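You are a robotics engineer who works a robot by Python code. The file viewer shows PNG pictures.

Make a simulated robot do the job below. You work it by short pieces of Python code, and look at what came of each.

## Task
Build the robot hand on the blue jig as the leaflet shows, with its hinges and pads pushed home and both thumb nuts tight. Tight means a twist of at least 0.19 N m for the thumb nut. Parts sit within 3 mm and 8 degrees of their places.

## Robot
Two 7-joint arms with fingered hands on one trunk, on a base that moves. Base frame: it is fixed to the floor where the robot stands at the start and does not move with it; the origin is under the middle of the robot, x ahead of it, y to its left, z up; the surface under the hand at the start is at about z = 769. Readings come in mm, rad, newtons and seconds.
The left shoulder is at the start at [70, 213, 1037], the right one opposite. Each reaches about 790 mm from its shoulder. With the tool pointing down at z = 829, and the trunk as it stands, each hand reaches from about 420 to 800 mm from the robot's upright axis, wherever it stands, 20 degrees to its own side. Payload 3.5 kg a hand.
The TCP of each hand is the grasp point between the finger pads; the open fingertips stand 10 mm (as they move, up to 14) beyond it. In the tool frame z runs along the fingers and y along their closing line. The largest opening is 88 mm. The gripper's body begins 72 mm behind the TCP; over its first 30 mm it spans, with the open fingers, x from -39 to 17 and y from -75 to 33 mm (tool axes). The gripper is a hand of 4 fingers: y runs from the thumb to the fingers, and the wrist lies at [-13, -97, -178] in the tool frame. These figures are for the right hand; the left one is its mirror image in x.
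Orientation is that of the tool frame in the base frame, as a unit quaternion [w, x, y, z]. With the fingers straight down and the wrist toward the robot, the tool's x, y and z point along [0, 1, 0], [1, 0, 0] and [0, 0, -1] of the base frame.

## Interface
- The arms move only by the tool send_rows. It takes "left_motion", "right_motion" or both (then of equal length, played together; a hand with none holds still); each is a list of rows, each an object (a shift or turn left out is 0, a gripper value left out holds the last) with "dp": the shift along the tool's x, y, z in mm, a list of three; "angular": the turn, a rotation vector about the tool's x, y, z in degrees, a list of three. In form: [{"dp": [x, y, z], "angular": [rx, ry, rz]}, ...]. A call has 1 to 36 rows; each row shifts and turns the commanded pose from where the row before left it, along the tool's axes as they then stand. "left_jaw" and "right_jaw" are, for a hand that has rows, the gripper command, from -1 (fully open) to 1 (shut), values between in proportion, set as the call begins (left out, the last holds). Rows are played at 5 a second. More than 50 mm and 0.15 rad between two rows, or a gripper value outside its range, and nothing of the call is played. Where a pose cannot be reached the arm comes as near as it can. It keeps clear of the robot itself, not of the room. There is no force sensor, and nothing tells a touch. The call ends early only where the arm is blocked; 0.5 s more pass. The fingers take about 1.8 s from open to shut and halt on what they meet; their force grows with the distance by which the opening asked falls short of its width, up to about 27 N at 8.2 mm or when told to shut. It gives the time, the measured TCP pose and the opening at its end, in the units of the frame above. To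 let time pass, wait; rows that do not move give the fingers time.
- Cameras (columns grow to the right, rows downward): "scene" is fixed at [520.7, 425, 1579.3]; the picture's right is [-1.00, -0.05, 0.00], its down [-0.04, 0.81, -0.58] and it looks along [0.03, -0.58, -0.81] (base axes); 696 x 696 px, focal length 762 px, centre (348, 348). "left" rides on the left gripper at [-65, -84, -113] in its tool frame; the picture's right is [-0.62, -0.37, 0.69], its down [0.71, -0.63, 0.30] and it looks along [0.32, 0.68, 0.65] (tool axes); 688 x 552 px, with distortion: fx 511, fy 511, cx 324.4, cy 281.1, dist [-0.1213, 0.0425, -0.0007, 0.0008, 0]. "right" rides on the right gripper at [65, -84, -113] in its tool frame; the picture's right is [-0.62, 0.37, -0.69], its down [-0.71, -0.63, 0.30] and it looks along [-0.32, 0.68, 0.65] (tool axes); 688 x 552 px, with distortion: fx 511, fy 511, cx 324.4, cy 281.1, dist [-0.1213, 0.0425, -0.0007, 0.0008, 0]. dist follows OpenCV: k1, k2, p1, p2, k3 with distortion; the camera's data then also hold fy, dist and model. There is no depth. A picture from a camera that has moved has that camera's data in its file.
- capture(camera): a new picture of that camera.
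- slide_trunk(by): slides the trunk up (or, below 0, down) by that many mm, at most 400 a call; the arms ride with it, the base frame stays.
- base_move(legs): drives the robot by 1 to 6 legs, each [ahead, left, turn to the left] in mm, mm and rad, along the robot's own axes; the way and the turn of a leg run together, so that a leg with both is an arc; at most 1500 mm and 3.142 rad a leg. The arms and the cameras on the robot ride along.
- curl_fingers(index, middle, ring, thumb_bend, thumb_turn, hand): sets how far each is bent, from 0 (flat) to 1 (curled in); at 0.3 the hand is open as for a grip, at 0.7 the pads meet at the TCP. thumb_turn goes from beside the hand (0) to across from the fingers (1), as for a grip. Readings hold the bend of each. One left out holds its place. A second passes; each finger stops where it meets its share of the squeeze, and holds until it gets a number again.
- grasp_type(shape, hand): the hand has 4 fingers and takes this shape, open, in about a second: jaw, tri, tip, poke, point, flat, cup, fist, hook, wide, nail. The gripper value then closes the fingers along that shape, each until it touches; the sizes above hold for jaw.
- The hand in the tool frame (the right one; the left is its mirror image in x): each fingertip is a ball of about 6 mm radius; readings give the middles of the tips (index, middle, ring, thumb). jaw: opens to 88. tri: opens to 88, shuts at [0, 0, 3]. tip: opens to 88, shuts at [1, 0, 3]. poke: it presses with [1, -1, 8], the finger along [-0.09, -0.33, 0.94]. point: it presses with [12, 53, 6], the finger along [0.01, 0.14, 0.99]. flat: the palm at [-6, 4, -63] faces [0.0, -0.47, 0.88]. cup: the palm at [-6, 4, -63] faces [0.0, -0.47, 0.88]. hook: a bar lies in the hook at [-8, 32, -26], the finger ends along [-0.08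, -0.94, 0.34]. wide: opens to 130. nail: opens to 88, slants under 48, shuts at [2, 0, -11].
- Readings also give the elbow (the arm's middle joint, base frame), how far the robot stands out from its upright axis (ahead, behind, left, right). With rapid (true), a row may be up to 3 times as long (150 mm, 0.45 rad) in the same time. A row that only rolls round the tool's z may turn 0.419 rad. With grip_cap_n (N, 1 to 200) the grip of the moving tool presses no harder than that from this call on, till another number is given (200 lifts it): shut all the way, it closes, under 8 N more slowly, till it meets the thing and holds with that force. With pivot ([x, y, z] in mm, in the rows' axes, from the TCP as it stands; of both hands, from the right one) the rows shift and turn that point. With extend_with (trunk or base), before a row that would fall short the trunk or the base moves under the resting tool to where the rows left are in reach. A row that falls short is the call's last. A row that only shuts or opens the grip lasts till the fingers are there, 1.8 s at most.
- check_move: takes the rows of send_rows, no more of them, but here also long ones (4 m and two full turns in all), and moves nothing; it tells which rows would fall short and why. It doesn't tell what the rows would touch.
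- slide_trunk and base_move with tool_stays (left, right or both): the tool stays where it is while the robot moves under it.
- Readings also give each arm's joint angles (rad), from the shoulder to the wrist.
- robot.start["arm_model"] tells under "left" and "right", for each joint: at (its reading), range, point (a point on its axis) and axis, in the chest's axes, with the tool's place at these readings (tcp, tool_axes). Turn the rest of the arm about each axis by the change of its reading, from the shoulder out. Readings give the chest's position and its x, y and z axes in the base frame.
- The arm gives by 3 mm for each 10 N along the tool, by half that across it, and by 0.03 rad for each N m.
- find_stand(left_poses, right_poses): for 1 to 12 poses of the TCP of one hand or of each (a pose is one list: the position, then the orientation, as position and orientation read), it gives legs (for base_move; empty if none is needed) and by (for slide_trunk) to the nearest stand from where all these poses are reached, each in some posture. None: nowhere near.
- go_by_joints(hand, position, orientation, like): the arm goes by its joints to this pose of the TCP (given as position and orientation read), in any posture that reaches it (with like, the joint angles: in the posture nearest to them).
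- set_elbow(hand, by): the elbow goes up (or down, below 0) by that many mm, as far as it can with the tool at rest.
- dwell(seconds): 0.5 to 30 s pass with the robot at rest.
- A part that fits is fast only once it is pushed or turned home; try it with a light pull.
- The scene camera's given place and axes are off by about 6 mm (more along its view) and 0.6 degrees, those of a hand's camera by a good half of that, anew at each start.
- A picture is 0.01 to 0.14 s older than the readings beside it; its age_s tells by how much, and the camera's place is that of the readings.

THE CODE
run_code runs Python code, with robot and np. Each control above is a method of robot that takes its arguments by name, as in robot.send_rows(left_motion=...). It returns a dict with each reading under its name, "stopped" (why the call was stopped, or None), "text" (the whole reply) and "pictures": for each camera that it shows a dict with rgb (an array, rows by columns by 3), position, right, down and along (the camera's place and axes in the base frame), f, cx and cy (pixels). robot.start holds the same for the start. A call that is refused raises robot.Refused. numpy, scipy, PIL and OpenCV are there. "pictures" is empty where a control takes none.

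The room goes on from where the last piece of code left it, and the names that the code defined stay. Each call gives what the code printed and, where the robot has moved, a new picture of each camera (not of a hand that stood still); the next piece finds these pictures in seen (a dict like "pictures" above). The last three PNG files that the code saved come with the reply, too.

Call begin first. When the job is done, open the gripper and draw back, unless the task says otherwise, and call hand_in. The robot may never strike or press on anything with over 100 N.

Request:
begin()

```text
The code runs in /workdir/runs/start0.
t: 0.0
left_position: [489.1, 169.9, 1025.8]
left_orientation: [0.0, 0.707, 0.707, 0.0]
left_finger_gap: 87.6
left_shape: jaw
left_bend: [0.3, 0.3, 0.3, 0.3, 0.97]
left_fingertips: [[-5.4, 48.5, 2.5], [8.8, 50.2, 3.0], [23.2, 50.1, -0.2], [-0.5, -50.0, 1.0]]
left_joint angles: [2.964, 0.304, 0.45, 2.004, 0.565, -0.354, -0.103]
left_elbow: [145.2, 290.0, 1315.4]
right_position: [448.8, -296.2, 1080.1]
right_orientation: [-0.001, 0.707, 0.707, -0.001]
right_finger_gap: 87.7
right_shape: jaw
right_bend: [0.3, 0.3, 0.3, 0.3, 0.97]
right_fingertips: [[5.6, 49.5, 2.2], [-8.9, 49.6, 3.2], [-23.3, 50.0, 0.3], [0.2, -50.0, 1.0]]
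right_joint angles: [2.964, -0.318, -0.833, 1.946, -0.895, -0.496, 0.038]
right_elbow: [138.8, -140.3, 1315.6]
trunk travel left (down, up): [-600.0, 240.0]
robot x, y, heading: [-0.6, 3.1, 0.004]
stands out: [553.0, 265.0, 356.0, 351.0]
chest position: [2.3, 0.6, 1036.7]
chest axes: [[1.0, 0.0, -0.0022], [0.0, 1.0, -0.0001], [0.0022, 0.0001, 1.0]]
at 0 s; pictures: scene, right, left
```

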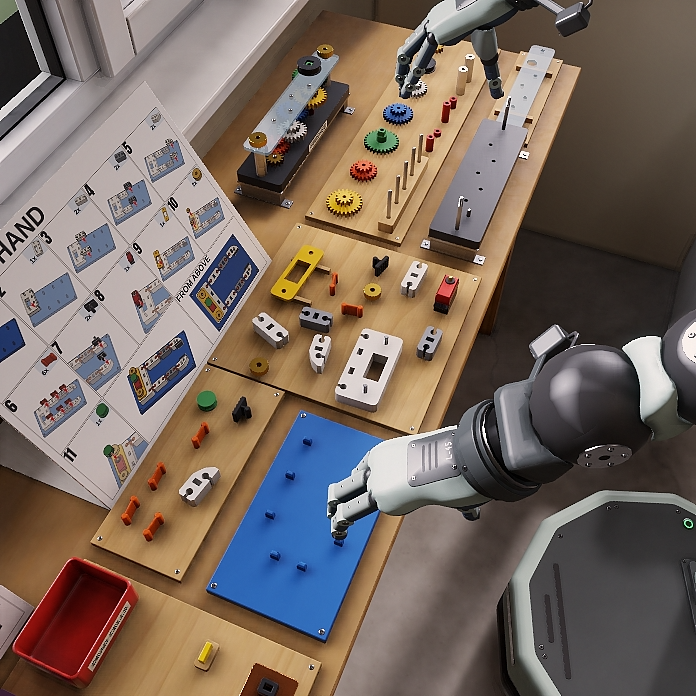

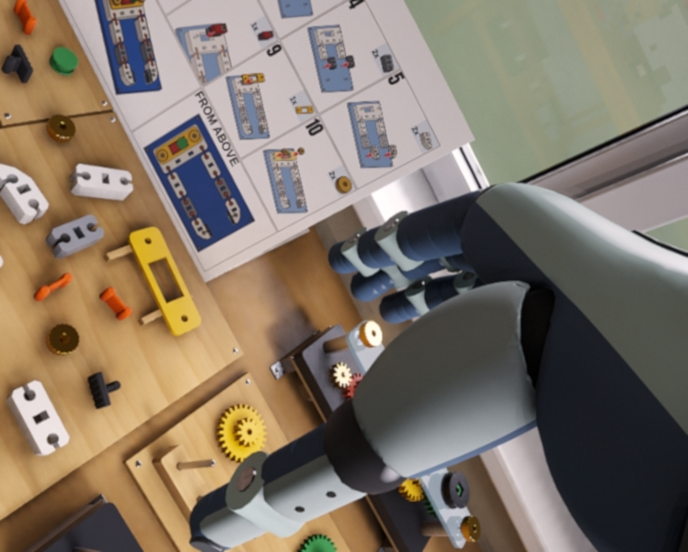

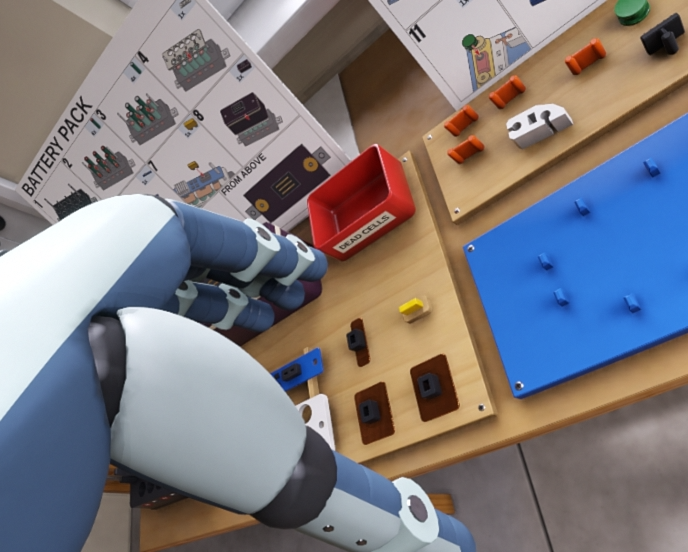

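```python
import os, time, json
from PIL import Image
import cv2
print(os.getcwd(), os.listdir('.'))
print(robot.start.keys())
for k,v in robot.start['pictures'].items():
    print(k, {a:(b if a!='rgb' else b.shape) for a,b in v.items()})
print(robot.start['arm_model'])
im=robot.start['pictures']['scene']['rgb']
Image.fromarray(im[60:520,0:300]).resize((900,1380),Image.LANCZOS).save('a.png')
Image.fromarray(im[210:660,80:500]).resize((1260,1350),Image.LANCZOS).save('b.png')
```

```text
/workdir/runs/start0 ['now.json', '.link', '.new', '.mark', '.shown', 'printed.txt', 'pics']
dict_keys(['stopped', 'text', 't', 'left_position', 'left_orientation', 'left_finger_gap', 'left_shape', 'left_bend', 'left_fingertips', 'left_joint angles', 'left_elbow', 'right_position', 'right_orientation', 'right_finger_gap', 'right_shape', 'right_bend', 'right_fingertips', 'right_joint angles', 'right_elbow', 'trunk travel left (down, up)', 'robot x, y, heading', 'stands out', 'chest position', 'chest axes', 'pictures', 'arm_model'])
scene {'position': array([ 520.7,  425. , 1579.3]), 'right': array([-0.9988, -0.0486,  0.    ]), 'down': array([-0.0395,  0.8102, -0.5848]), 'along': array([ 0.0284, -0.5841, -0.8112]), 'f': 761.6, 'cx': 348.0, 'cy': 348.0, 'age_s': 0.043, 'rgb': (696, 696, 3)}
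right {'position': array([ 365. , -231.4, 1192.2]), 'right': array([ 0.3699, -0.6209,  0.6911]), 'down': array([-0.631 , -0.7139, -0.3037]), 'along': array([ 0.682 , -0.3238, -0.6558]), 'f': 511.0, 'cx': 324.4, 'cy': 281.1, 'fy': 511.0, 'dist': array([-0.1213,  0.0425, -0.0007,  0.0008,  0.    ]), 'model': 'radial', 'age_s': 0.042, 'rgb': (552, 688, 3)}
left {'position': array([ 405.4,  106.3, 1138.6]), 'right': array([-0.3689, -0.6197, -0.6927]), 'down': array([-0.6298,  0.7148, -0.304 ]), 'along': array([ 0.6836,  0.3241, -0.654 ]), 'f': 511.0, 'cx': 324.4, 'cy': 281.1, 'fy': 511.0, 'dist': array([-0.1213,  0.0425, -0.0007,  0.0008,  0.    ]), 'model': 'radial', 'age_s': 0.017, 'rgb': (552, 688, 3)}
{'left': {'at': [2.96374, 0.30334, 0.45012, 2.00381, 0.56514, -0.355, -0.10367], 'range': [[-1.15192, 2.96706], [-0.40143, 2.56563], [-2.56563, 2.56563], [0.03491, 2.51327], [-1.46608, 1.46608], [-2.00713, 2.00713], [-3.00197, 3.00197]], 'point': [[67.7, 145.3, 0.3], [67.7, 212.8, 0.3], [82.5, 239.2, 83.5], [143.2, 288.9, 276.8], [326.0, 180.4, 207.8], [386.9, 183.0, 168.9], [420.1, 183.0, 125.1]], 'axis': [[0.0, -1.0, -0.0001], [-0.9846, 0.0, 0.1747], [-0.1667, -0.2987, -0.9397], [0.3815, 0.8593, -0.3408], [0.5328, 0.0969, 0.8407], [0.0824, -0.9946, 0.0624], [-0.6045, -0.0001, 0.7966]], 'slides': [False, False, False, False, False, False, False], 'tcp': [484.4, 170.5, -8.6], 'tool_axes': [[0.0001, 1.0, 0.0001], [1.0, -0.0001, 0.0034], [0.0034, 0.0001, -1.0]]}, 'right': {'at': [2.96392, -0.318, -0.83252, 1.94657, -0.89466, -0.49602, 0.0377], 'range': [[-1.15192, 2.96706], [-0.40143, 2.56563], [-2.56563, 2.56563], [0.03491, 2.51327], [-1.46608, 1.46608], [-2.00713, 2.00713], [-3.00197, 3.00197]], 'point': [[67.7, -145.5, 0.3], [67.7, -213.0, 0.3], [82.4, -185.3, 83.1], [137.0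, -141.1, 279.5], [280.3, -310.3, 252.4], [346.2, -309.0, 222.6], [379.4, -309.0, 178.8]], 'axis': [[0.0, -1.0, -0.0001], [0.9846, 0.0, -0.1746], [0.1659, 0.3126, 0.9353], [0.6915, 0.6393, -0.3363], [-0.4123, -0.033, -0.9104], [0.0299, -0.9993, 0.0227], [0.6046, 0.0, -0.7965]], 'slides': [False, False, False, False, False, False, False], 'tcp': [443.7, -296.4, 45.1], 'tool_axes': [[0.0001, 1.0, 0.0001], [1.0, -0.0001, 0.0035], [0.0035, 0.0001, -1.0]]}}
at 0 s; pictures: a.png, b.png
```

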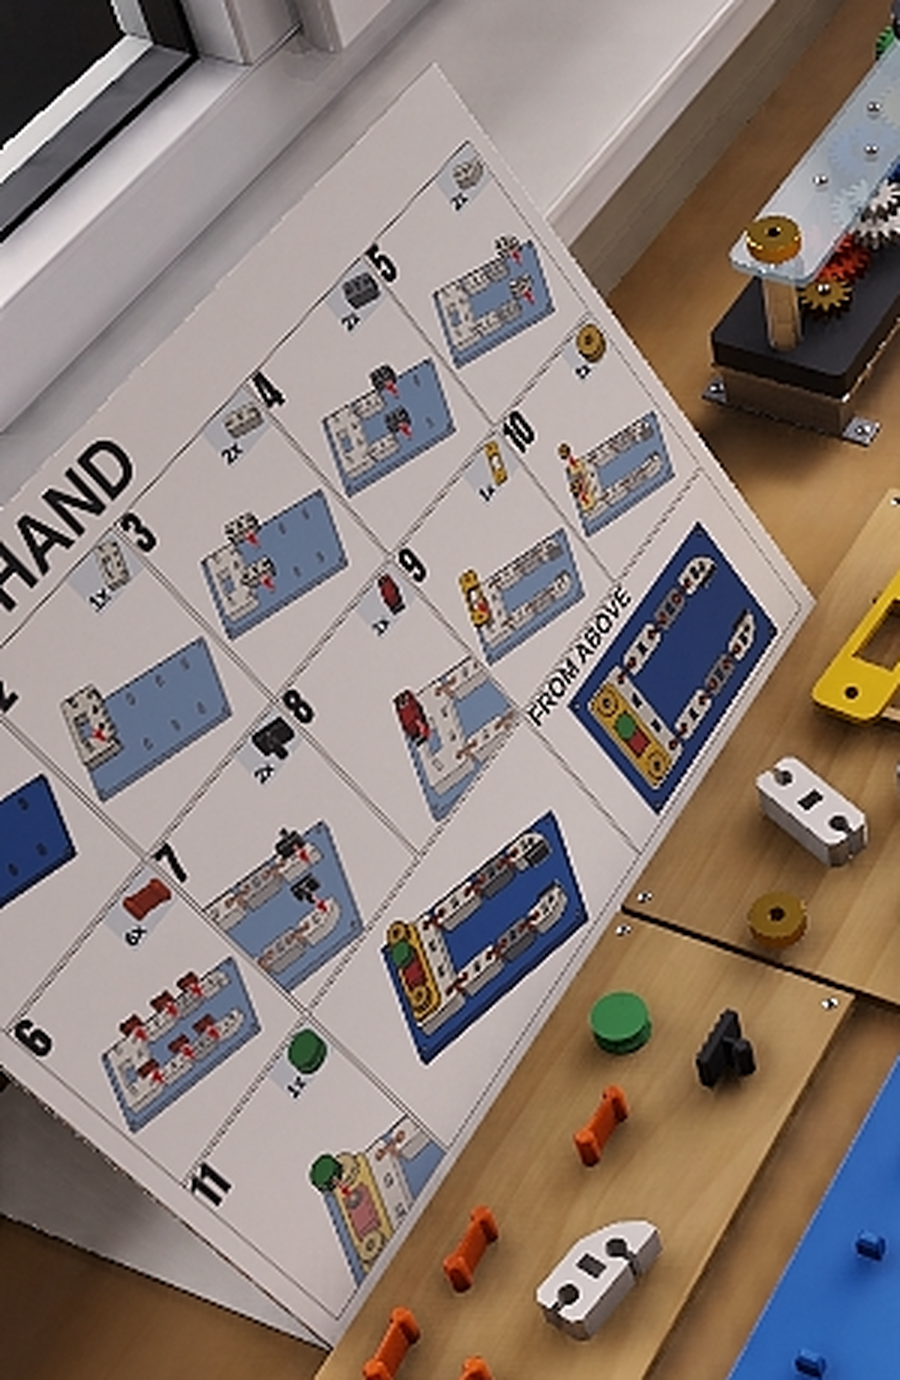

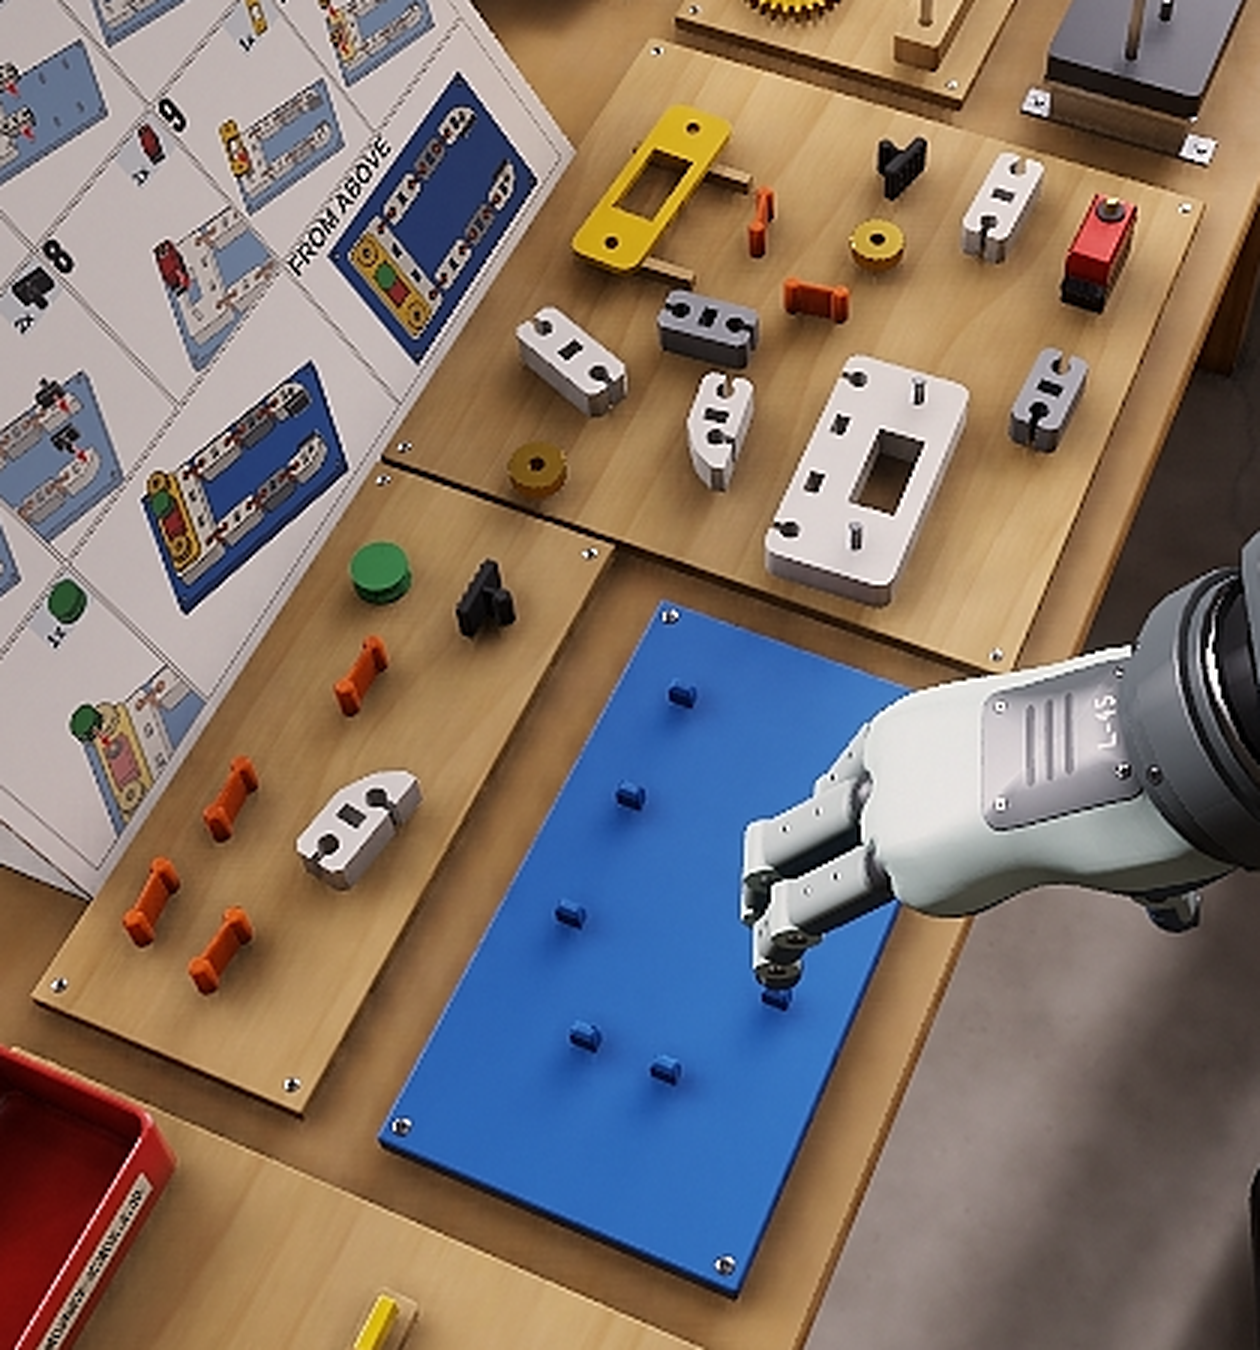

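```python
lib = r'''
import numpy as np, cv2, time, pickle, os
from PIL import Image, ImageDraw
from scipy.spatial.transform import Rotation as Rot, Slerp
def q2R(q): return Rot.from_quat([q[1],q[2],q[3],q[0]]).as_matrix()
def R2q(R):
    x,y,z,w=Rot.from_matrix(R).as_quat(); return [float(w),float(x),float(y),float(z)]
def rotv(v,deg=True): return Rot.from_rotvec(np.radians(v) if deg else v).as_matrix()
def Rz(a): return rotv([0,0,a])
def Rx(a): return rotv([a,0,0])
def Ry(a): return rotv([0,a,0])
RD=np.array([[0,1,0],[1,0,0],[0,0,-1.]]).T
def Rdown(yaw=0): return Rz(yaw)@RD
def unit(v):
    v=np.array(v,float); return v/np.linalg.norm(v)
def camR(c):
    M=np.array([c['right'],c['down'],c['along']],float).T
    u,s,vt=np.linalg.svd(M); return u@vt
def camK(c): return np.array([[c['f'],0,c['cx']],[0,c.get('fy',c['f']),c['cy']],[0,0,1.]])
def camD(c): return np.array(c.get('dist',np.zeros(5)),float)
def proj(c,P):
    P=np.array(P,float); sh=P.shape; P=P.reshape(-1,3)
    X=(P-np.array(c['position']))@camR(c)
    z=np.where(X[:,2]>1,X[:,2],np.nan)
    x=X[:,0]/z; y=X[:,1]/z; k1,k2,p1,p2,k3=camD(c); r2=x*x+y*y
    g=1+k1*r2+k2*r2*r2+k3*r2**3
    xd=x*g+2*p1*x*y+p2*(r2+2*x*x); yd=y*g+p1*(r2+2*y*y)+2*p2*x*y
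    return np.stack([c['f']*xd+c['cx'],c.get('fy',c['f'])*yd+c['cy']],-1).reshape(sh[:-1]+(2,))
def ray(c,uv):
    uv=np.array(uv,float); sh=uv.shape
    n=cv2.undistortPointsIter(uv.reshape(-1,1,2),camK(c),camD(c),None,None,(3,40,1e-9)).reshape(-1,2)
    d=np.c_[n,np.ones(len(n))]@camR(c).T
    d/=np.linalg.norm(d,axis=1)[:,None]
    return d.reshape(sh[:-1]+(3,))
def onz(c,uv,z):
    d=ray(c,uv); p=np.array(c['position'],float)
    t=(z-p[2])/d[...,2]; return p+d*t[...,None]
def tri(obs):
    A=np.zeros((3,3)); b=np.zeros(3)
    for c,uv in obs:
        d=ray(c,uv); M=np.eye(3)-np.outer(d,d); A+=M; b+=M@np.array(c['position'])
    P=np.linalg.solve(A,b)
    return P,[np.round(proj(c,P)-uv,1) for c,uv in obs]
def planeview(c,o,ex,ey,w,h,s):
    U,V=np.meshgrid((np.arange(int(w*s))+.5)/s-w/2,(np.arange(int(h*s))+.5)/s-h/2)
    P=np.array(o,float)+U[...,None]*np.array(ex,float)+V[...,None]*np.array(ey,float)
    uv=np.nan_to_num(proj(c,P),nan=-99).astype(np.float32)
    return cv2.remap(np.ascontiguousarray(c['rgb']),uv[...,0],uv[...,1],cv2.INTER_CUBIC)
def save(im,name): Image.fromarray(np.ascontiguousarray(im)).save(name)
def crop(c,x0,y0,x1,y1,s=4,grid=20,name=None,pts=None):
    im=c['rgb'] if isinstance(c,dict) else c
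    x0=max(0,int(x0));y0=max(0,int(y0));x1=min(im.shape[1],int(x1));y1=min(im.shape[0],int(y1))
    o=cv2.resize(np.ascontiguousarray(im[y0:y1,x0:x1]),None,fx=s,fy=s,interpolation=cv2.INTER_CUBIC)
    if grid:
        for x in range((x0//grid+1)*grid,x1,grid):
            X=int((x-x0+.5)*s); cv2.line(o,(X,0),(X,8),(255,255,0),1); cv2.putText(o,str(x),(X-12,20),0,.4,(255,255,0),1)
        for y in range((y0//grid+1)*grid,y1,grid):
            Y=int((y-y0+.5)*s); cv2.line(o,(0,Y),(8,Y),(255,255,0),1); cv2.putText(o,str(y),(10,Y+4),0,.4,(255,255,0),1)
    if pts is not None:
        for p in np.array(pts).reshape(-1,2):
            if np.isfinite(p).all(): cv2.drawMarker(o,(int((p[0]-x0+.5)*s),int((p[1]-y0+.5)*s)),(0,255,0),0,9,1)
    if name: save(o,name)
    return o
'''
open('/workdir/lib.py','w').write(lib); exec(lib)
np.set_printoptions(suppress=True,precision=2,linewidth=150)
S0=robot.start['pictures']
def topview(c,x0,x1,y0,y1,z,s=2,step=50):
    o=planeview(c,[(x0+x1)/2,(y0+y1)/2,z],[0,-1,0],[-1,0,0],y1-y0,x1-x0,s)
    for x in np.arange(np.ceil(x0/step)*step,x1,step):
        Y=int((x1-x)*s); cv2.line(o,(0,Y),(10,Y),(255,255,0),1); cv2.putText(o,'%d'%x,(12,Y+4),0,.45,(255,255,0),1)
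    for y in np.arange(np.ceil(y0/step)*step,y1,step):
        X=int((y1-y)*s); cv2.line(o,(X,0),(X,10),(255,255,0),1); cv2.putText(o,'%d'%y,(X-14,24),0,.45,(255,255,0),1)
    return o
save(topview(S0['scene'],250,950,-500,400,769,1.6),'a.png')
```

```text
at 0 s; pictures: a.png
```

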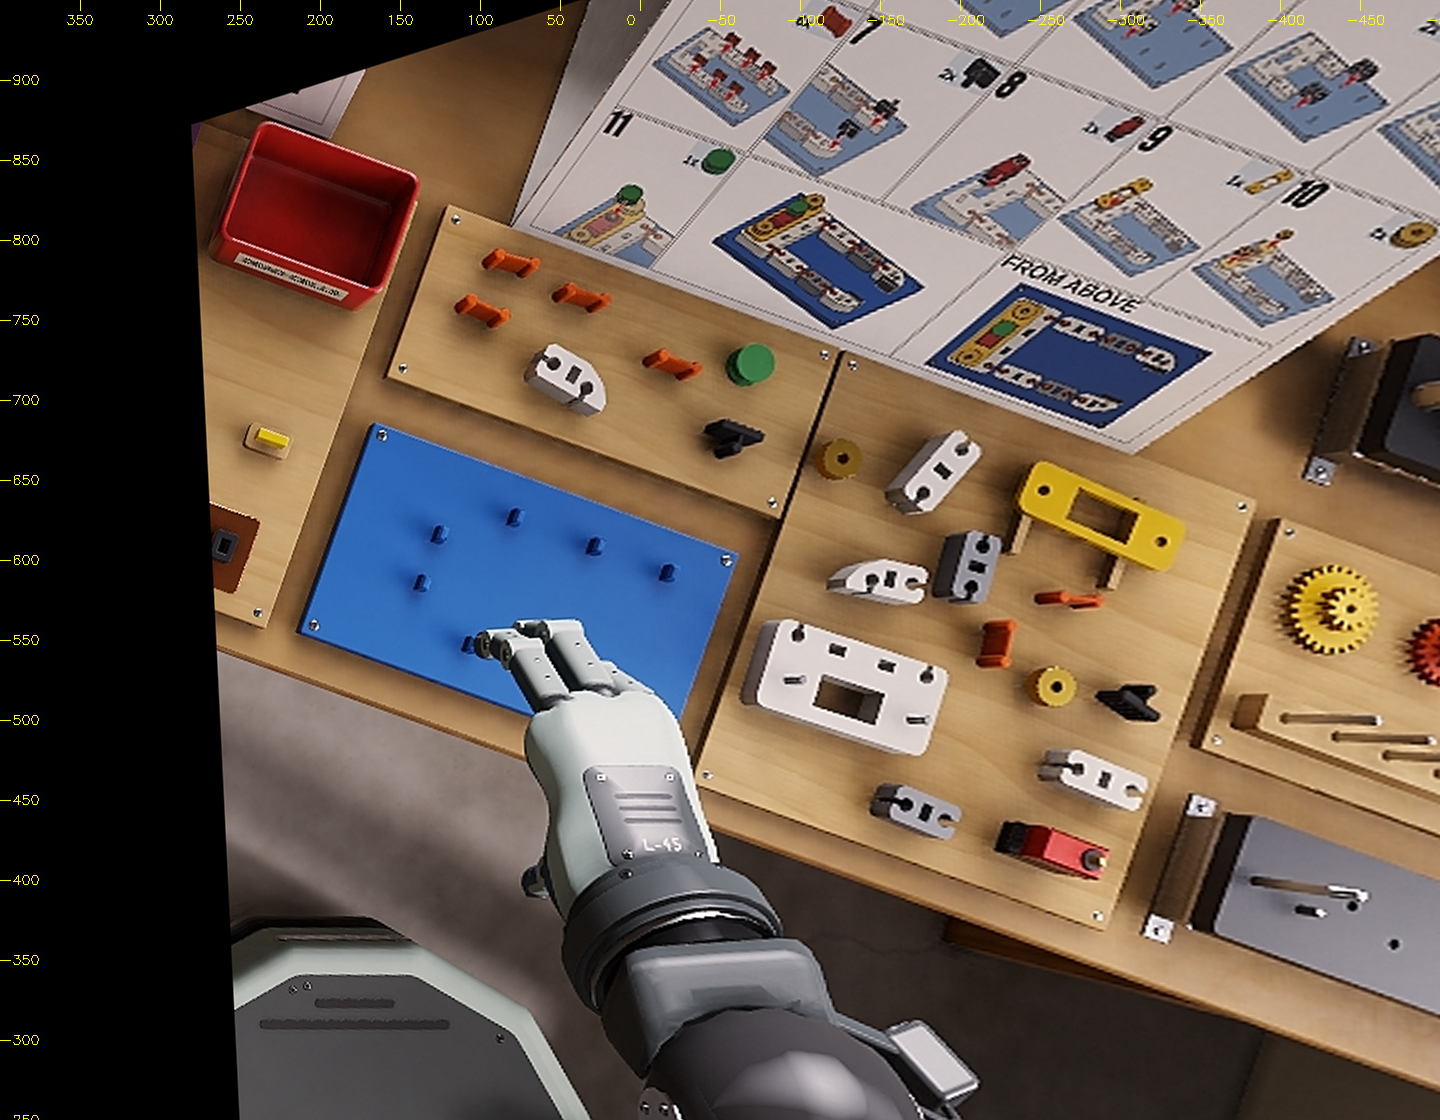

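```python
lib2 = r'''
ST={'r':robot.start}
def upd(r):
    if r is not None and 'left_position' in r: ST['r']=r
    return r
def pose(h):
    r=ST['r']; return np.array(r[h+'_position'],float), q2R(r[h+'_orientation'])
def mkrows(p0,R0,wps,step=25,ang=7):
    rows=[]; p=np.array(p0,float); R=R0
    for p1,R1 in wps:
        p1=np.array(p1,float)
        rv=Rot.from_matrix(R.T@R1).as_rotvec(); a=np.degrees(np.linalg.norm(rv))
        n=int(max(1,np.ceil(np.linalg.norm(p1-p)/step-1e-6),np.ceil(a/ang-1e-6)))
        pa=p.copy(); Ra=R.copy()
        for i in range(1,n+1):
            pn=pa+(p1-pa)*i/n; Rn=Ra@Rot.from_rotvec(rv*i/n).as_matrix()
            rows.append({'dp':[float(x) for x in R.T@(pn-p)],'angular':[float(x) for x in np.degrees(rv/n)]})
            p,R=pn,Rn
    return rows
def brief(r,h):
    p=np.array(r[h+'_position']); R=q2R(r[h+'_orientation'])
    print(h,'t',r['t'],'p',p,'z',R[:,2].round(3),'y',R[:,1].round(3),'gap',r[h+'_finger_gap'],'stop',r['stopped'])
CAMM={'right':(np.array([65,-84,-113.]),np.array([[-.6209,.3699,-.6911],[-.7139,-.631,.3037],[-.3238,.682,.6558]]).T),
      'left':(np.array([-65,-84,-113.]),np.array([[-.6197,-.3689,.6927],[.7148,-.6298,.304],[.3241,.6836,.654]]).T)}
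'''
exec(lib2)
print(tri([(S0['scene'],(272,262)),(S0['right'],(206,281))]))
print(tri([(S0['scene'],(145,82)),(S0['right'],(473,138))]))
print(tri([(S0['scene'],(110,510)),(S0['left'],(456,110))]))
for h in ['left','right']:
    p,R=pose(h); c=S0[h]
    print(R.T@(c['position']-p)); print((R.T@camR(c)).round(4).T)
r=robot.check_move(left_motion=[{'dp':[0,0,100]}]); print(r['text'])
r=robot.capture(camera='left'); print(r.keys(), r['text'])
```

```text
(array([ 672.3 , -321.08,  759.43]), [array([-3.4, -4.3]), array([-7.5,  1.6])])
(array([ 806.51, -367.2 , 1022.23]), [array([-0.8, -4.2]), array([-5.4,  0.1])])
(array([815.94,  69.55, 758.08]), [array([-1.7, -6.1]), array([-0.9,  7.2])])
[ -63.6  -83.7 -112.8]
[[-0.62 -0.37  0.69]
 [ 0.71 -0.63  0.3 ]
 [ 0.32  0.68  0.65]]
[  64.8   -84.12 -111.86]
[[-0.62  0.37 -0.69]
 [-0.71 -0.63  0.31]
 [-0.32  0.68  0.65]]
every row is in reach
left fingertips at the last pose, as now bent (base frame): [[537.0, 166.0, 924.0], [538.0, 180.0, 923.0], [538.0, 194.0, 926.0], [438.0, 171.0, 925.0]]
dict_keys(['stopped', 'text', 'taken', 'pictures']) taken
at 0 s; pictures: scene
```

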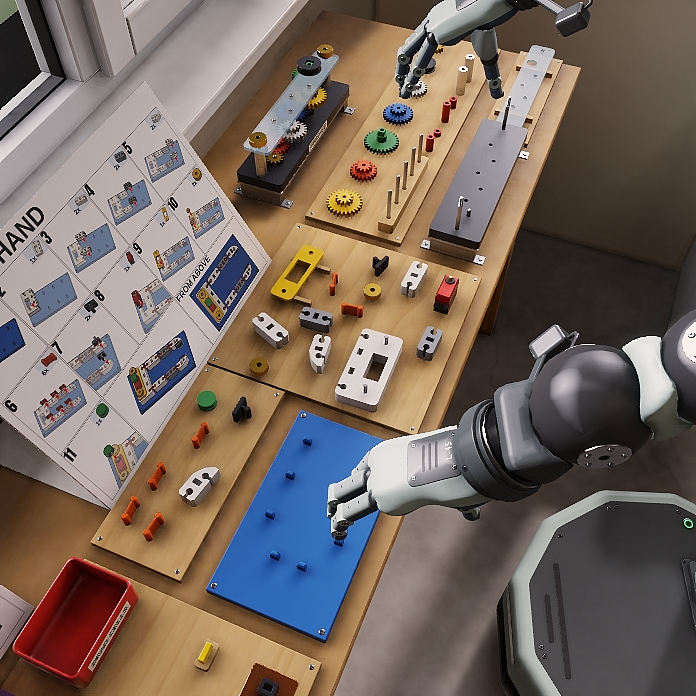

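```python
lib3 = r'''
LOG=[]
CMD={}
def sync(h): CMD[h]=pose(h)
def send(h,rows,jaw=None,**kw):
    r=None
    for i in range(0,len(rows),36):
        a={h+'_motion':rows[i:i+36]}
        if jaw is not None and i==0: a[h+'_jaw']=float(jaw)
        a.update(kw)
        r=upd(robot.send_rows(**a))
        if r['stopped']: break
    return r
def chk(h,wps):
    p,R=CMD[h]; rows=mkrows(p,R,wps,step=45,ang=8)
    if len(rows)>36: rows=mkrows(p,R,wps,step=150,ang=25)
    return robot.check_move(**{h+'_motion':rows})['text']
def go(h,wps,step=30,ang=7.5,jaw=None,quiet=False,check=True,**kw):
    if isinstance(wps,tuple): wps=[wps]
    p,R=CMD[h]
    if check:
        t=chk(h,wps)
        if not t.startswith('every row is in reach'): raise RuntimeError('reach: '+t)
    r=send(h,mkrows(p,R,wps,step,ang),jaw,**kw)
    CMD[h]=(np.array(wps[-1][0],float),wps[-1][1])
    pm,Rm=pose(h); e=pm-CMD[h][0]; ea=np.degrees(Rot.from_matrix(Rm@CMD[h][1].T).as_rotvec())
    LOG.append((h,CMD[h],r))
    if not quiet: print(h,'t',r['t'],'p',pm,'err',e,'aerr',ea,'gap',r[h+'_finger_gap'],'stop',r['stopped'])
    if r['stopped']:
        print(r['text']); sync(h); raise RuntimeError('stopped')
    return r
PICS={}
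def snap(cam,name=None):
    c=dict(robot.capture(camera=cam)['pictures'][cam]); c['cam']=cam; c['reading']={k:v for k,v in ST['r'].items() if k!='pictures'}
    c['cmd']=dict(CMD)
    if name: PICS[name]=c
    return c
'''
exec(lib3)
open('/workdir/lib.py','w').write(lib+lib2+lib3)
sync('left'); sync('right')
r=go('right',(np.array([600,-220,980.]),Rdown(0)))
print(r['text']); print(r['pictures'].keys())
c=snap('right','L1')
```

```text
right t 2.6 p [ 599.9 -222.1  980.4] err [-0.1 -2.1  0.4] aerr [ 0.   -0.16  0.16] gap 87.7 stop None
t: 2.6
left_position: [489.0, 170.1, 1025.7]
left_orientation: [0.0, 0.707, 0.707, 0.0]
left_finger_gap: 87.6
left_shape: jaw
left_bend: [0.3, 0.3, 0.3, 0.3, 0.97]
left_fingertips: [[-5.4, 48.5, 2.5], [8.8, 50.2, 3.0], [23.2, 50.1, -0.2], [-0.5, -50.0, 1.0]]
left_joint angles: [2.965, 0.304, 0.45, 2.005, 0.565, -0.356, -0.103]
left_elbow: [145.2, 290.0, 1315.4]
right_position: [599.9, -222.1, 980.4]
right_orientation: [0.001, 0.706, 0.708, 0.001]
right_finger_gap: 87.7
right_shape: jaw
right_bend: [0.3, 0.3, 0.3, 0.3, 0.97]
right_fingertips: [[5.6, 49.5, 2.2], [-8.9, 49.6, 3.2], [-23.3, 50.0, 0.3], [0.2, -50.0, 1.0]]
right_joint angles: [2.581, -0.246, -0.443, 1.597, -0.531, -0.326, 0.246]
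right_elbow: [248.0, -152.4, 1269.6]
right joints allow a turn about the tool's z of: [0.175, -1.222]
trunk travel left (down, up): [-600.0, 240.0]
robot x, y, heading: [-0.6, 3.1, 0.004]
stands out: [664.0, 265.0, 357.0, 288.0]
chest position: [2.8, 0.7, 1036.8]
chest axes: [[1.0, 0.0, -0.0027], [0.0, 1.0, -0.0002], [0.0027, 0.0002, 1.0]]
dict_keys([])
at 3 s; pictures: scene, right
```

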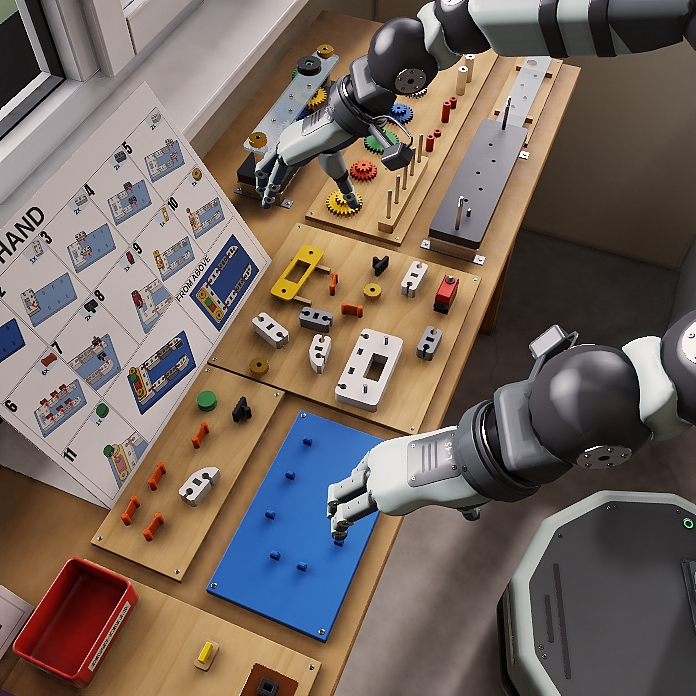

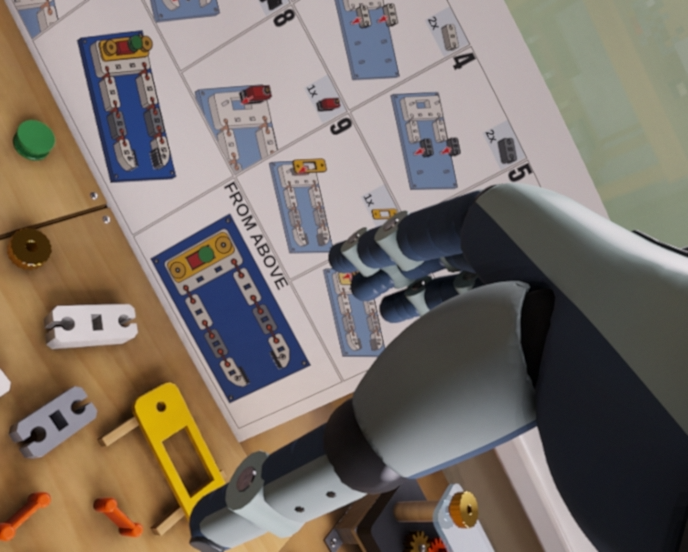

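```python
r=go('right',(np.array([450,-380,1050.]),Rdown(0)))
r=go('left',(np.array([690,50,960.]),Rdown(-20)))
c=snap('left','L2')
BL=np.array([814,72,762.]); BR=np.array([671,-320,762.]); lu=unit([134,-47,263]); lx=unit(BR-BL); lu=unit(lu-lx*(lu@lx)); ln=np.cross(lx,lu)
print(lx,lu,ln)
def leaf(c,u0,u1,v0,v1,s):
    return planeview(c,BL+lx*(u0+u1)/2+lu*(v0+v1)/2,lx,-lu,u1-u0,v1-v0,s)
save(leaf(c,-10,430,-10,310,3.4),'a.png')
```

```text
right t 5.3 p [ 448.5 -380.5 1049.5] err [-1.5 -0.5 -0.5] aerr [ 0.   -0.16  0.  ] gap 87.7 stop None
left t 8.3 p [690.3  50.5 960.9] err [0.3 0.5 0.9] aerr [ 0.07 -0.09  0.05] gap 87.5 stop None
[-0.34 -0.94  0.  ] [ 0.45 -0.16  0.88] [-0.83  0.3   0.48]
at 8 s; pictures: scene, right, left, a.png
```

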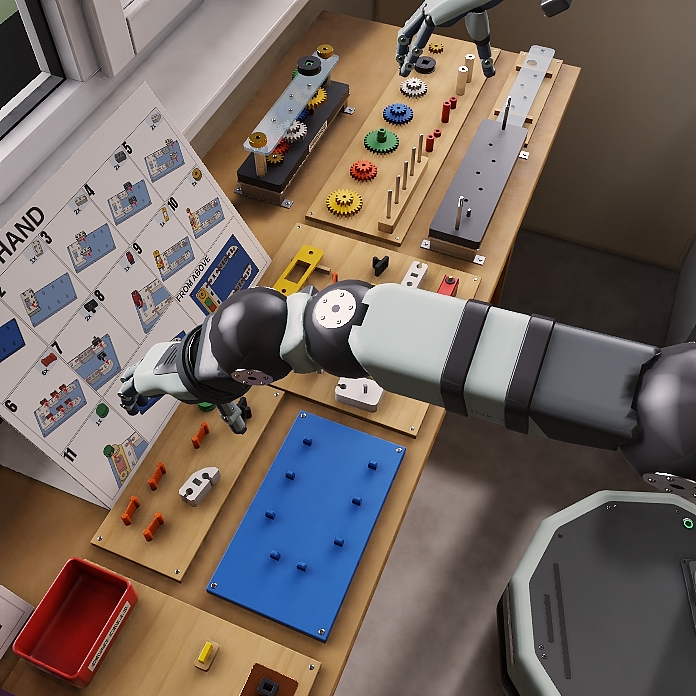

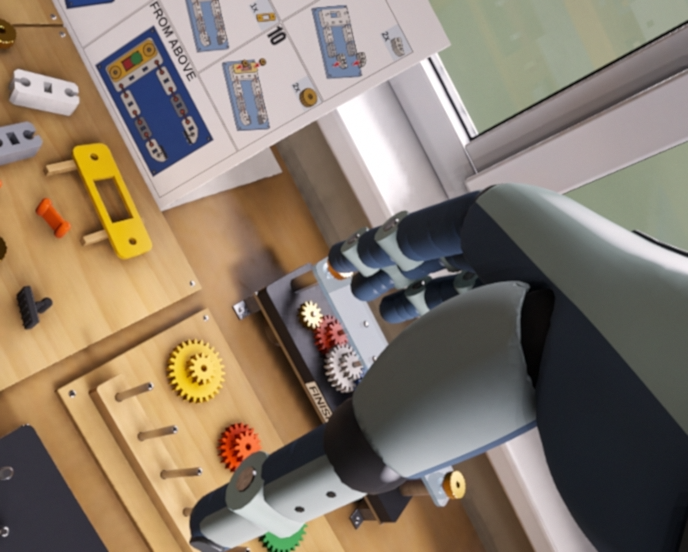

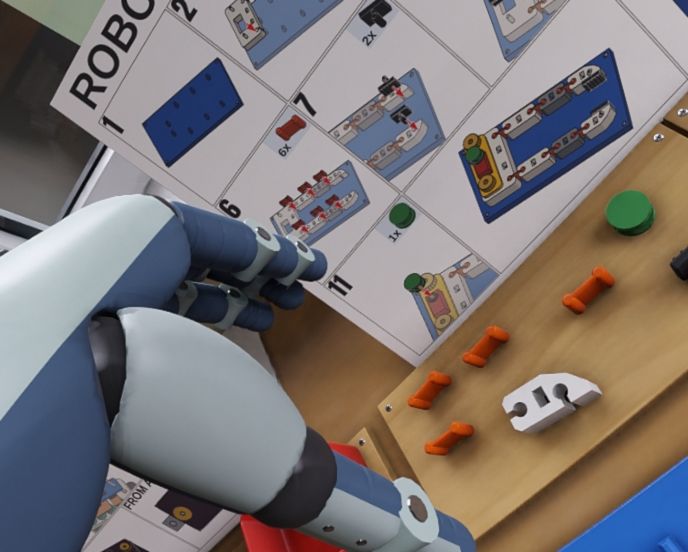

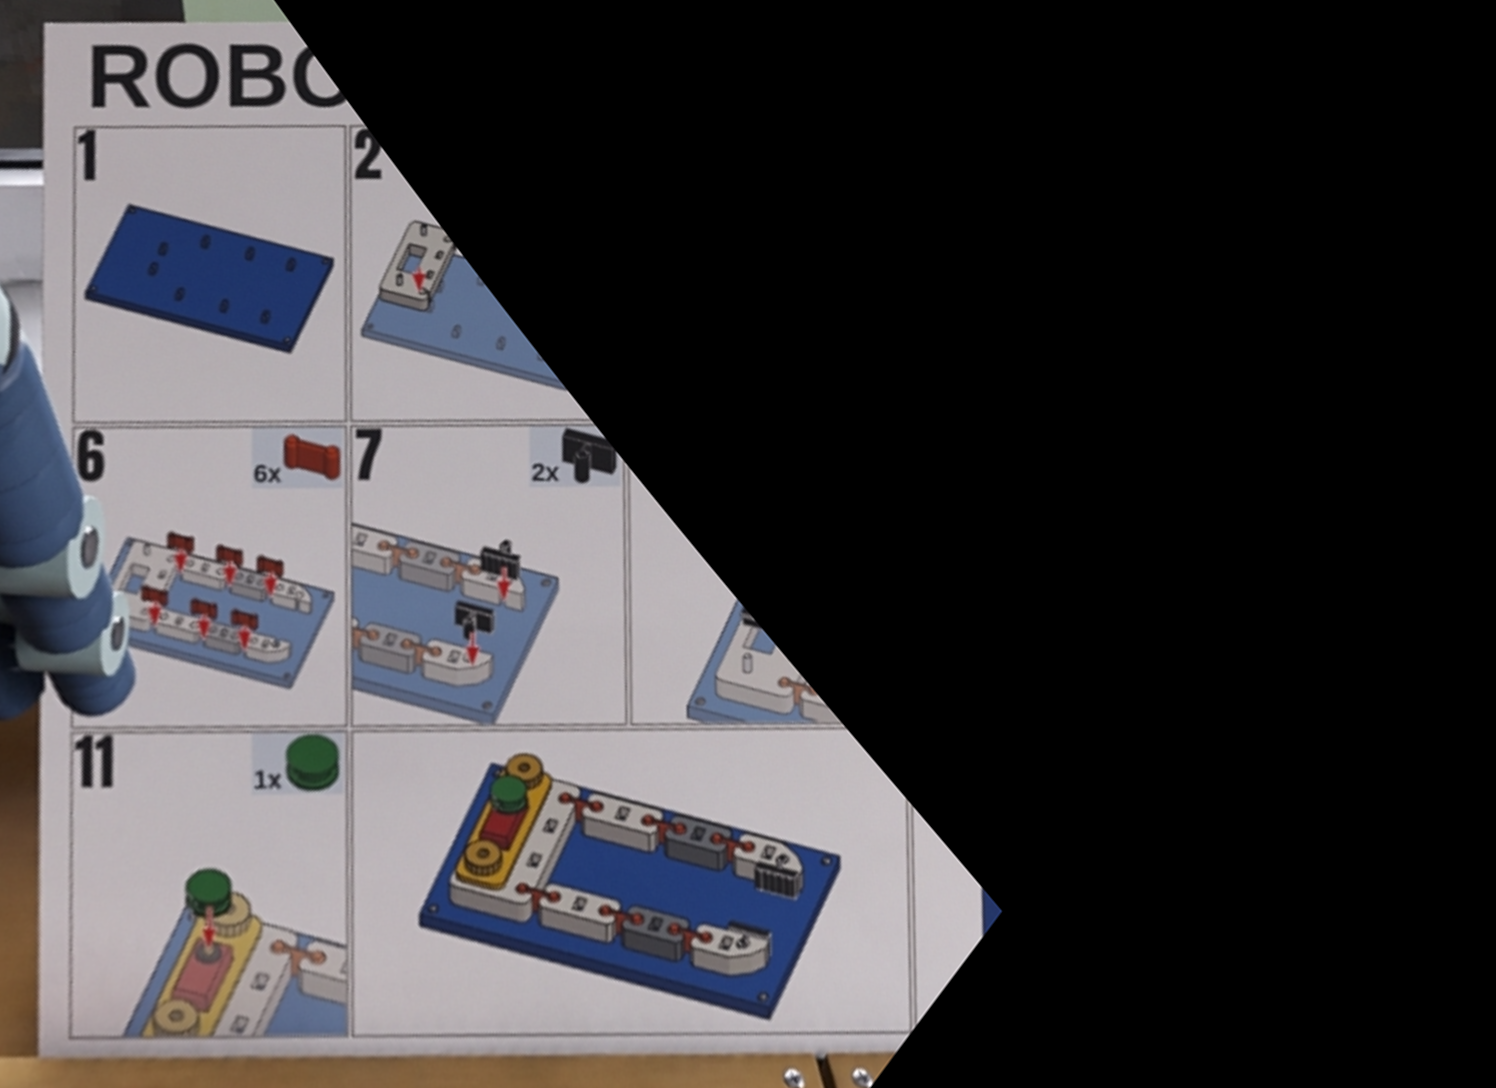

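```python
print(chk('left',[(np.array([660,-80,1000.]),Rdown(-20))]))
r=go('left',(np.array([665,-60,1010.]),Rdown(-25)))
c=snap('left','L3'); save(leaf(c,-10,430,-10,310,3.4),'a.png')
r=go('left',(np.array([620,-170,1010.]),Rdown(-30)))
c=snap('left','L4'); save(leaf(c,-10,430,-10,310,3.4),'b.png')
r=go('left',(np.array([610,-170,930.]),Rdown(-30)))
c=snap('left','L5'); save(leaf(c,-10,430,-10,310,3.4),'c.png')
```

```text
left hand would fall short: row 4 (row 4: the arm would meet the robot's body; short by 12.0 mm and 0.0 rad; the last pose is in reach with the trunk moved by 50.0 mm; with extend_with the robot looks for a place from which the rows are in reach)
left fingertips at the last pose, as now bent (base frame): [[703.0, -101.0, 999.0], [709.0, -88.0, 998.0], [714.0, -75.0, 1001.0], [612.0, -62.0, 1000.0]]
left t 10.7 p [ 667.5  -58.4 1011.5] err [2.5 1.6 1.5] aerr [ 0.04  0.16 -0.16] gap 87.5 stop None
Traceback (most recent call last):
  File "code6", line 5, in <module>
    r=go('left',(np.array([620,-170,1010.]),Rdown(-30)))
RuntimeError: reach: left hand would fall short: row 1, 2, 3 (row 1: the arm would meet the robot's body; short by 17.0 mm and 0.017 rad; the last pose is in reach with the trunk moved by 150.0 mm; with extend_with the robot looks for a place from which the rows are in reach)
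left fingertips at the last pose, as now bent (base frame): [[659.0, -198.0, 1009.0], [667.0, -187.0, 1008.0], [674.0, -174.0, 1011.0], [575.0, -144.0, 1010.0]]
at 11 s; pictures: scene, left, a.png
```

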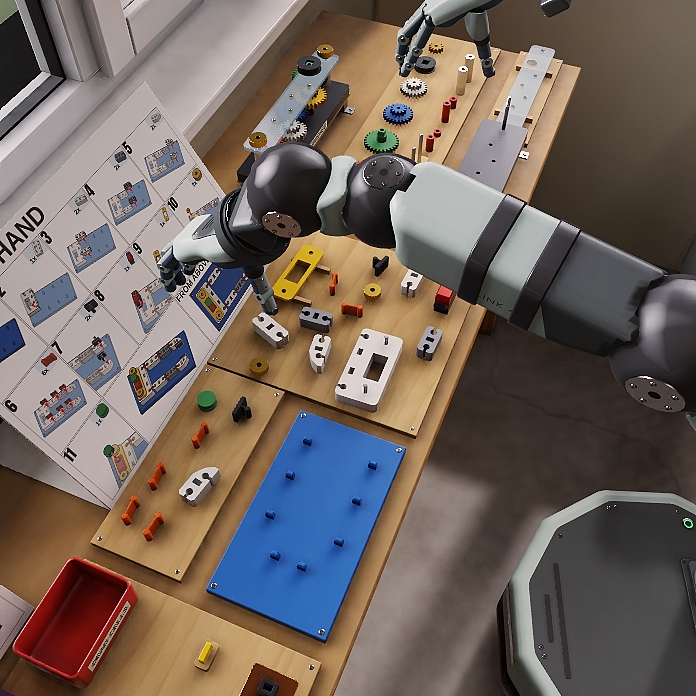

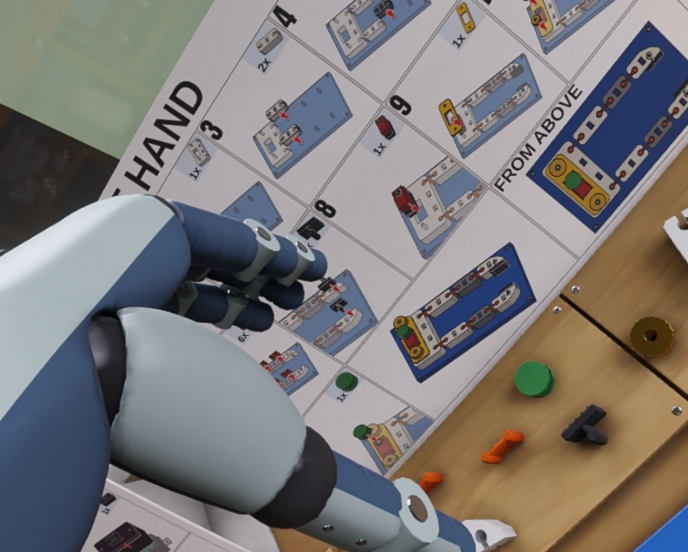

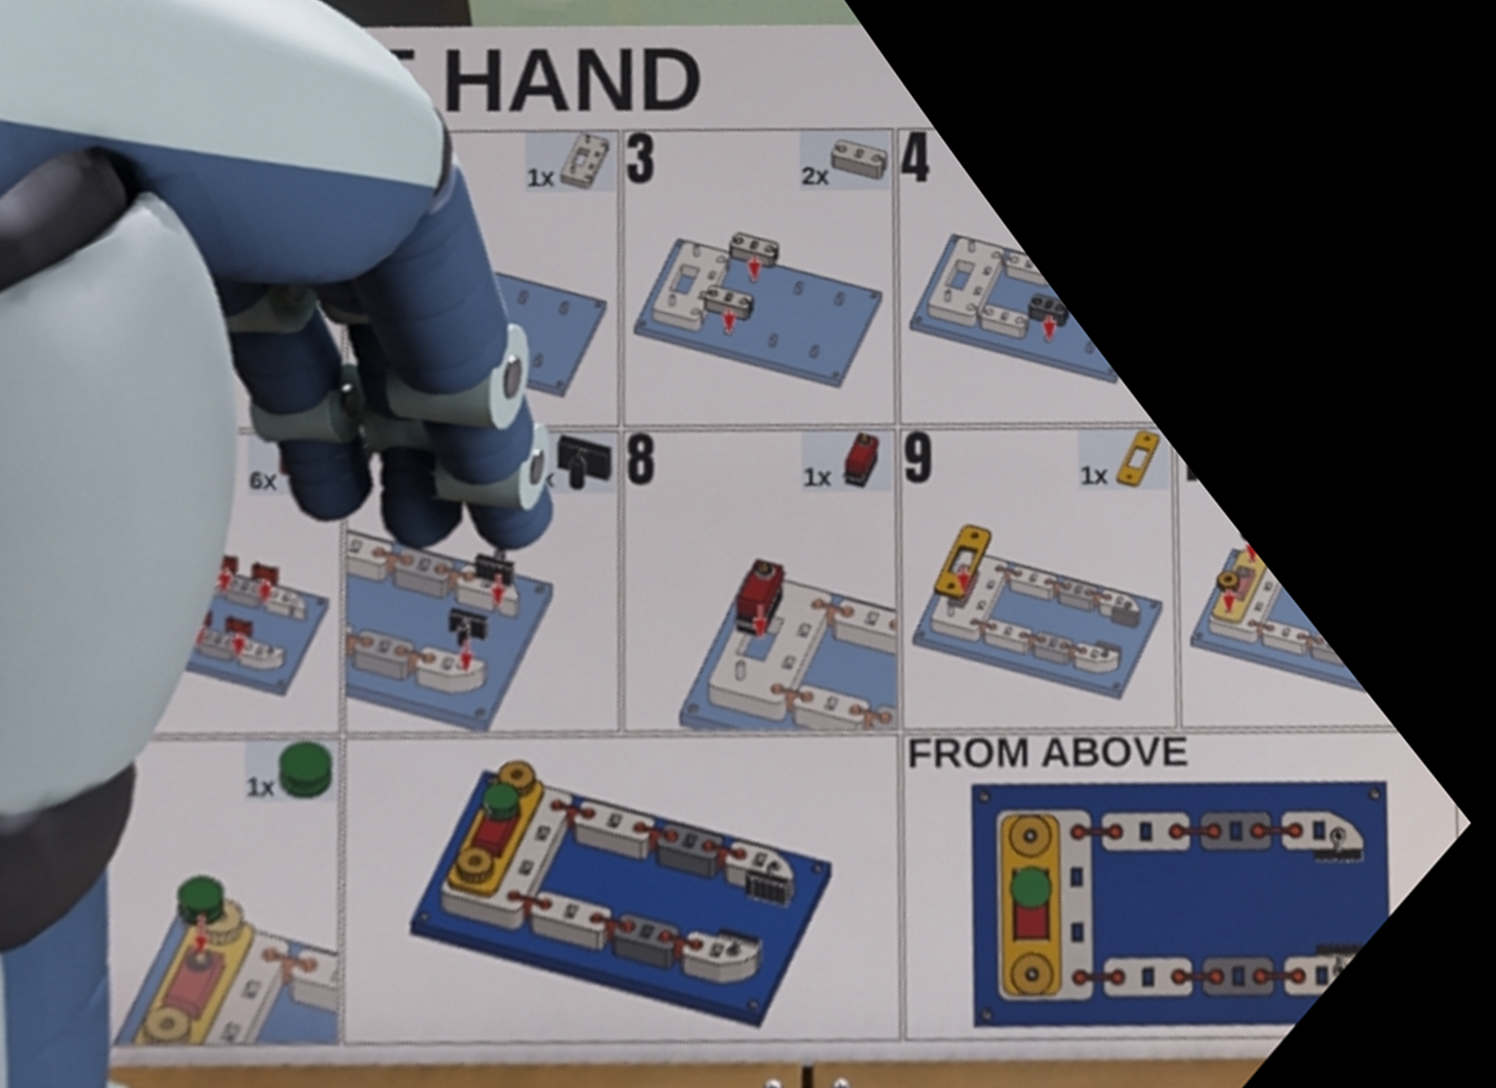

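```python
def clear_leaf(p,R):
    pts=np.array([[x,y,z] for x in (-39,39) for y in (-57,62) for z in (-109,9)])@R.T+p
    return ((pts-BL)@ln).min()
for p,y in [([660,-70,920.],-35),([660,-90,900.],-40),([670,-70,960.],-45)]:
    print(clear_leaf(np.array(p),Rdown(y)), chk('left',[(np.array(p),Rdown(y))])[:200])
r=go('left',(np.array([670,-70,960.]),Rdown(-45)))
c=snap('left','L4'); save(leaf(c,130,430,-10,310,4.4),'a.png')
r=go('left',(np.array([660,-90,900.]),Rdown(-40)))
c=snap('left','L5'); save(leaf(c,130,430,-10,200,5),'b.png')
```

```text
93.7043267233475 every row is in reach
left fingertips at the last pose, as now bent (base frame): [[696.0, -101.0, 919.0], [705.0, -90.0, 918.0], [713.0, -79.0, 921.0], [618.0, -40.0, 920.0]]
76.74349815389441 every row is in reach
left fingertips at the last pose, as now bent (base frame): [[693.0, -125.0, 899.0], [703.0, -114.0, 898.0], [712.0, -104.0, 901.0], [620.0, -57.0, 900.0]]
102.06418073956618 every row is in reach
left fingertips at the last pose, as now bent (base frame): [[700.0, -107.0, 959.0], [710.0, -98.0, 958.0], [720.0, -88.0, 961.0], [633.0, -34.0, 960.0]]
left t 11.7 p [669.9 -70.4 960.8] err [-0.1 -0.4  0.8] aerr [0.17 0.19 0.03] gap 87.5 stop None
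left t 12.7 p [659.  -89.9 899.5] err [-1.   0.1 -0.5] aerr [ 0.3  -0.11  0.05] gap 87.5 stop None
at 13 s; pictures: scene, left, a.png, b.png
```

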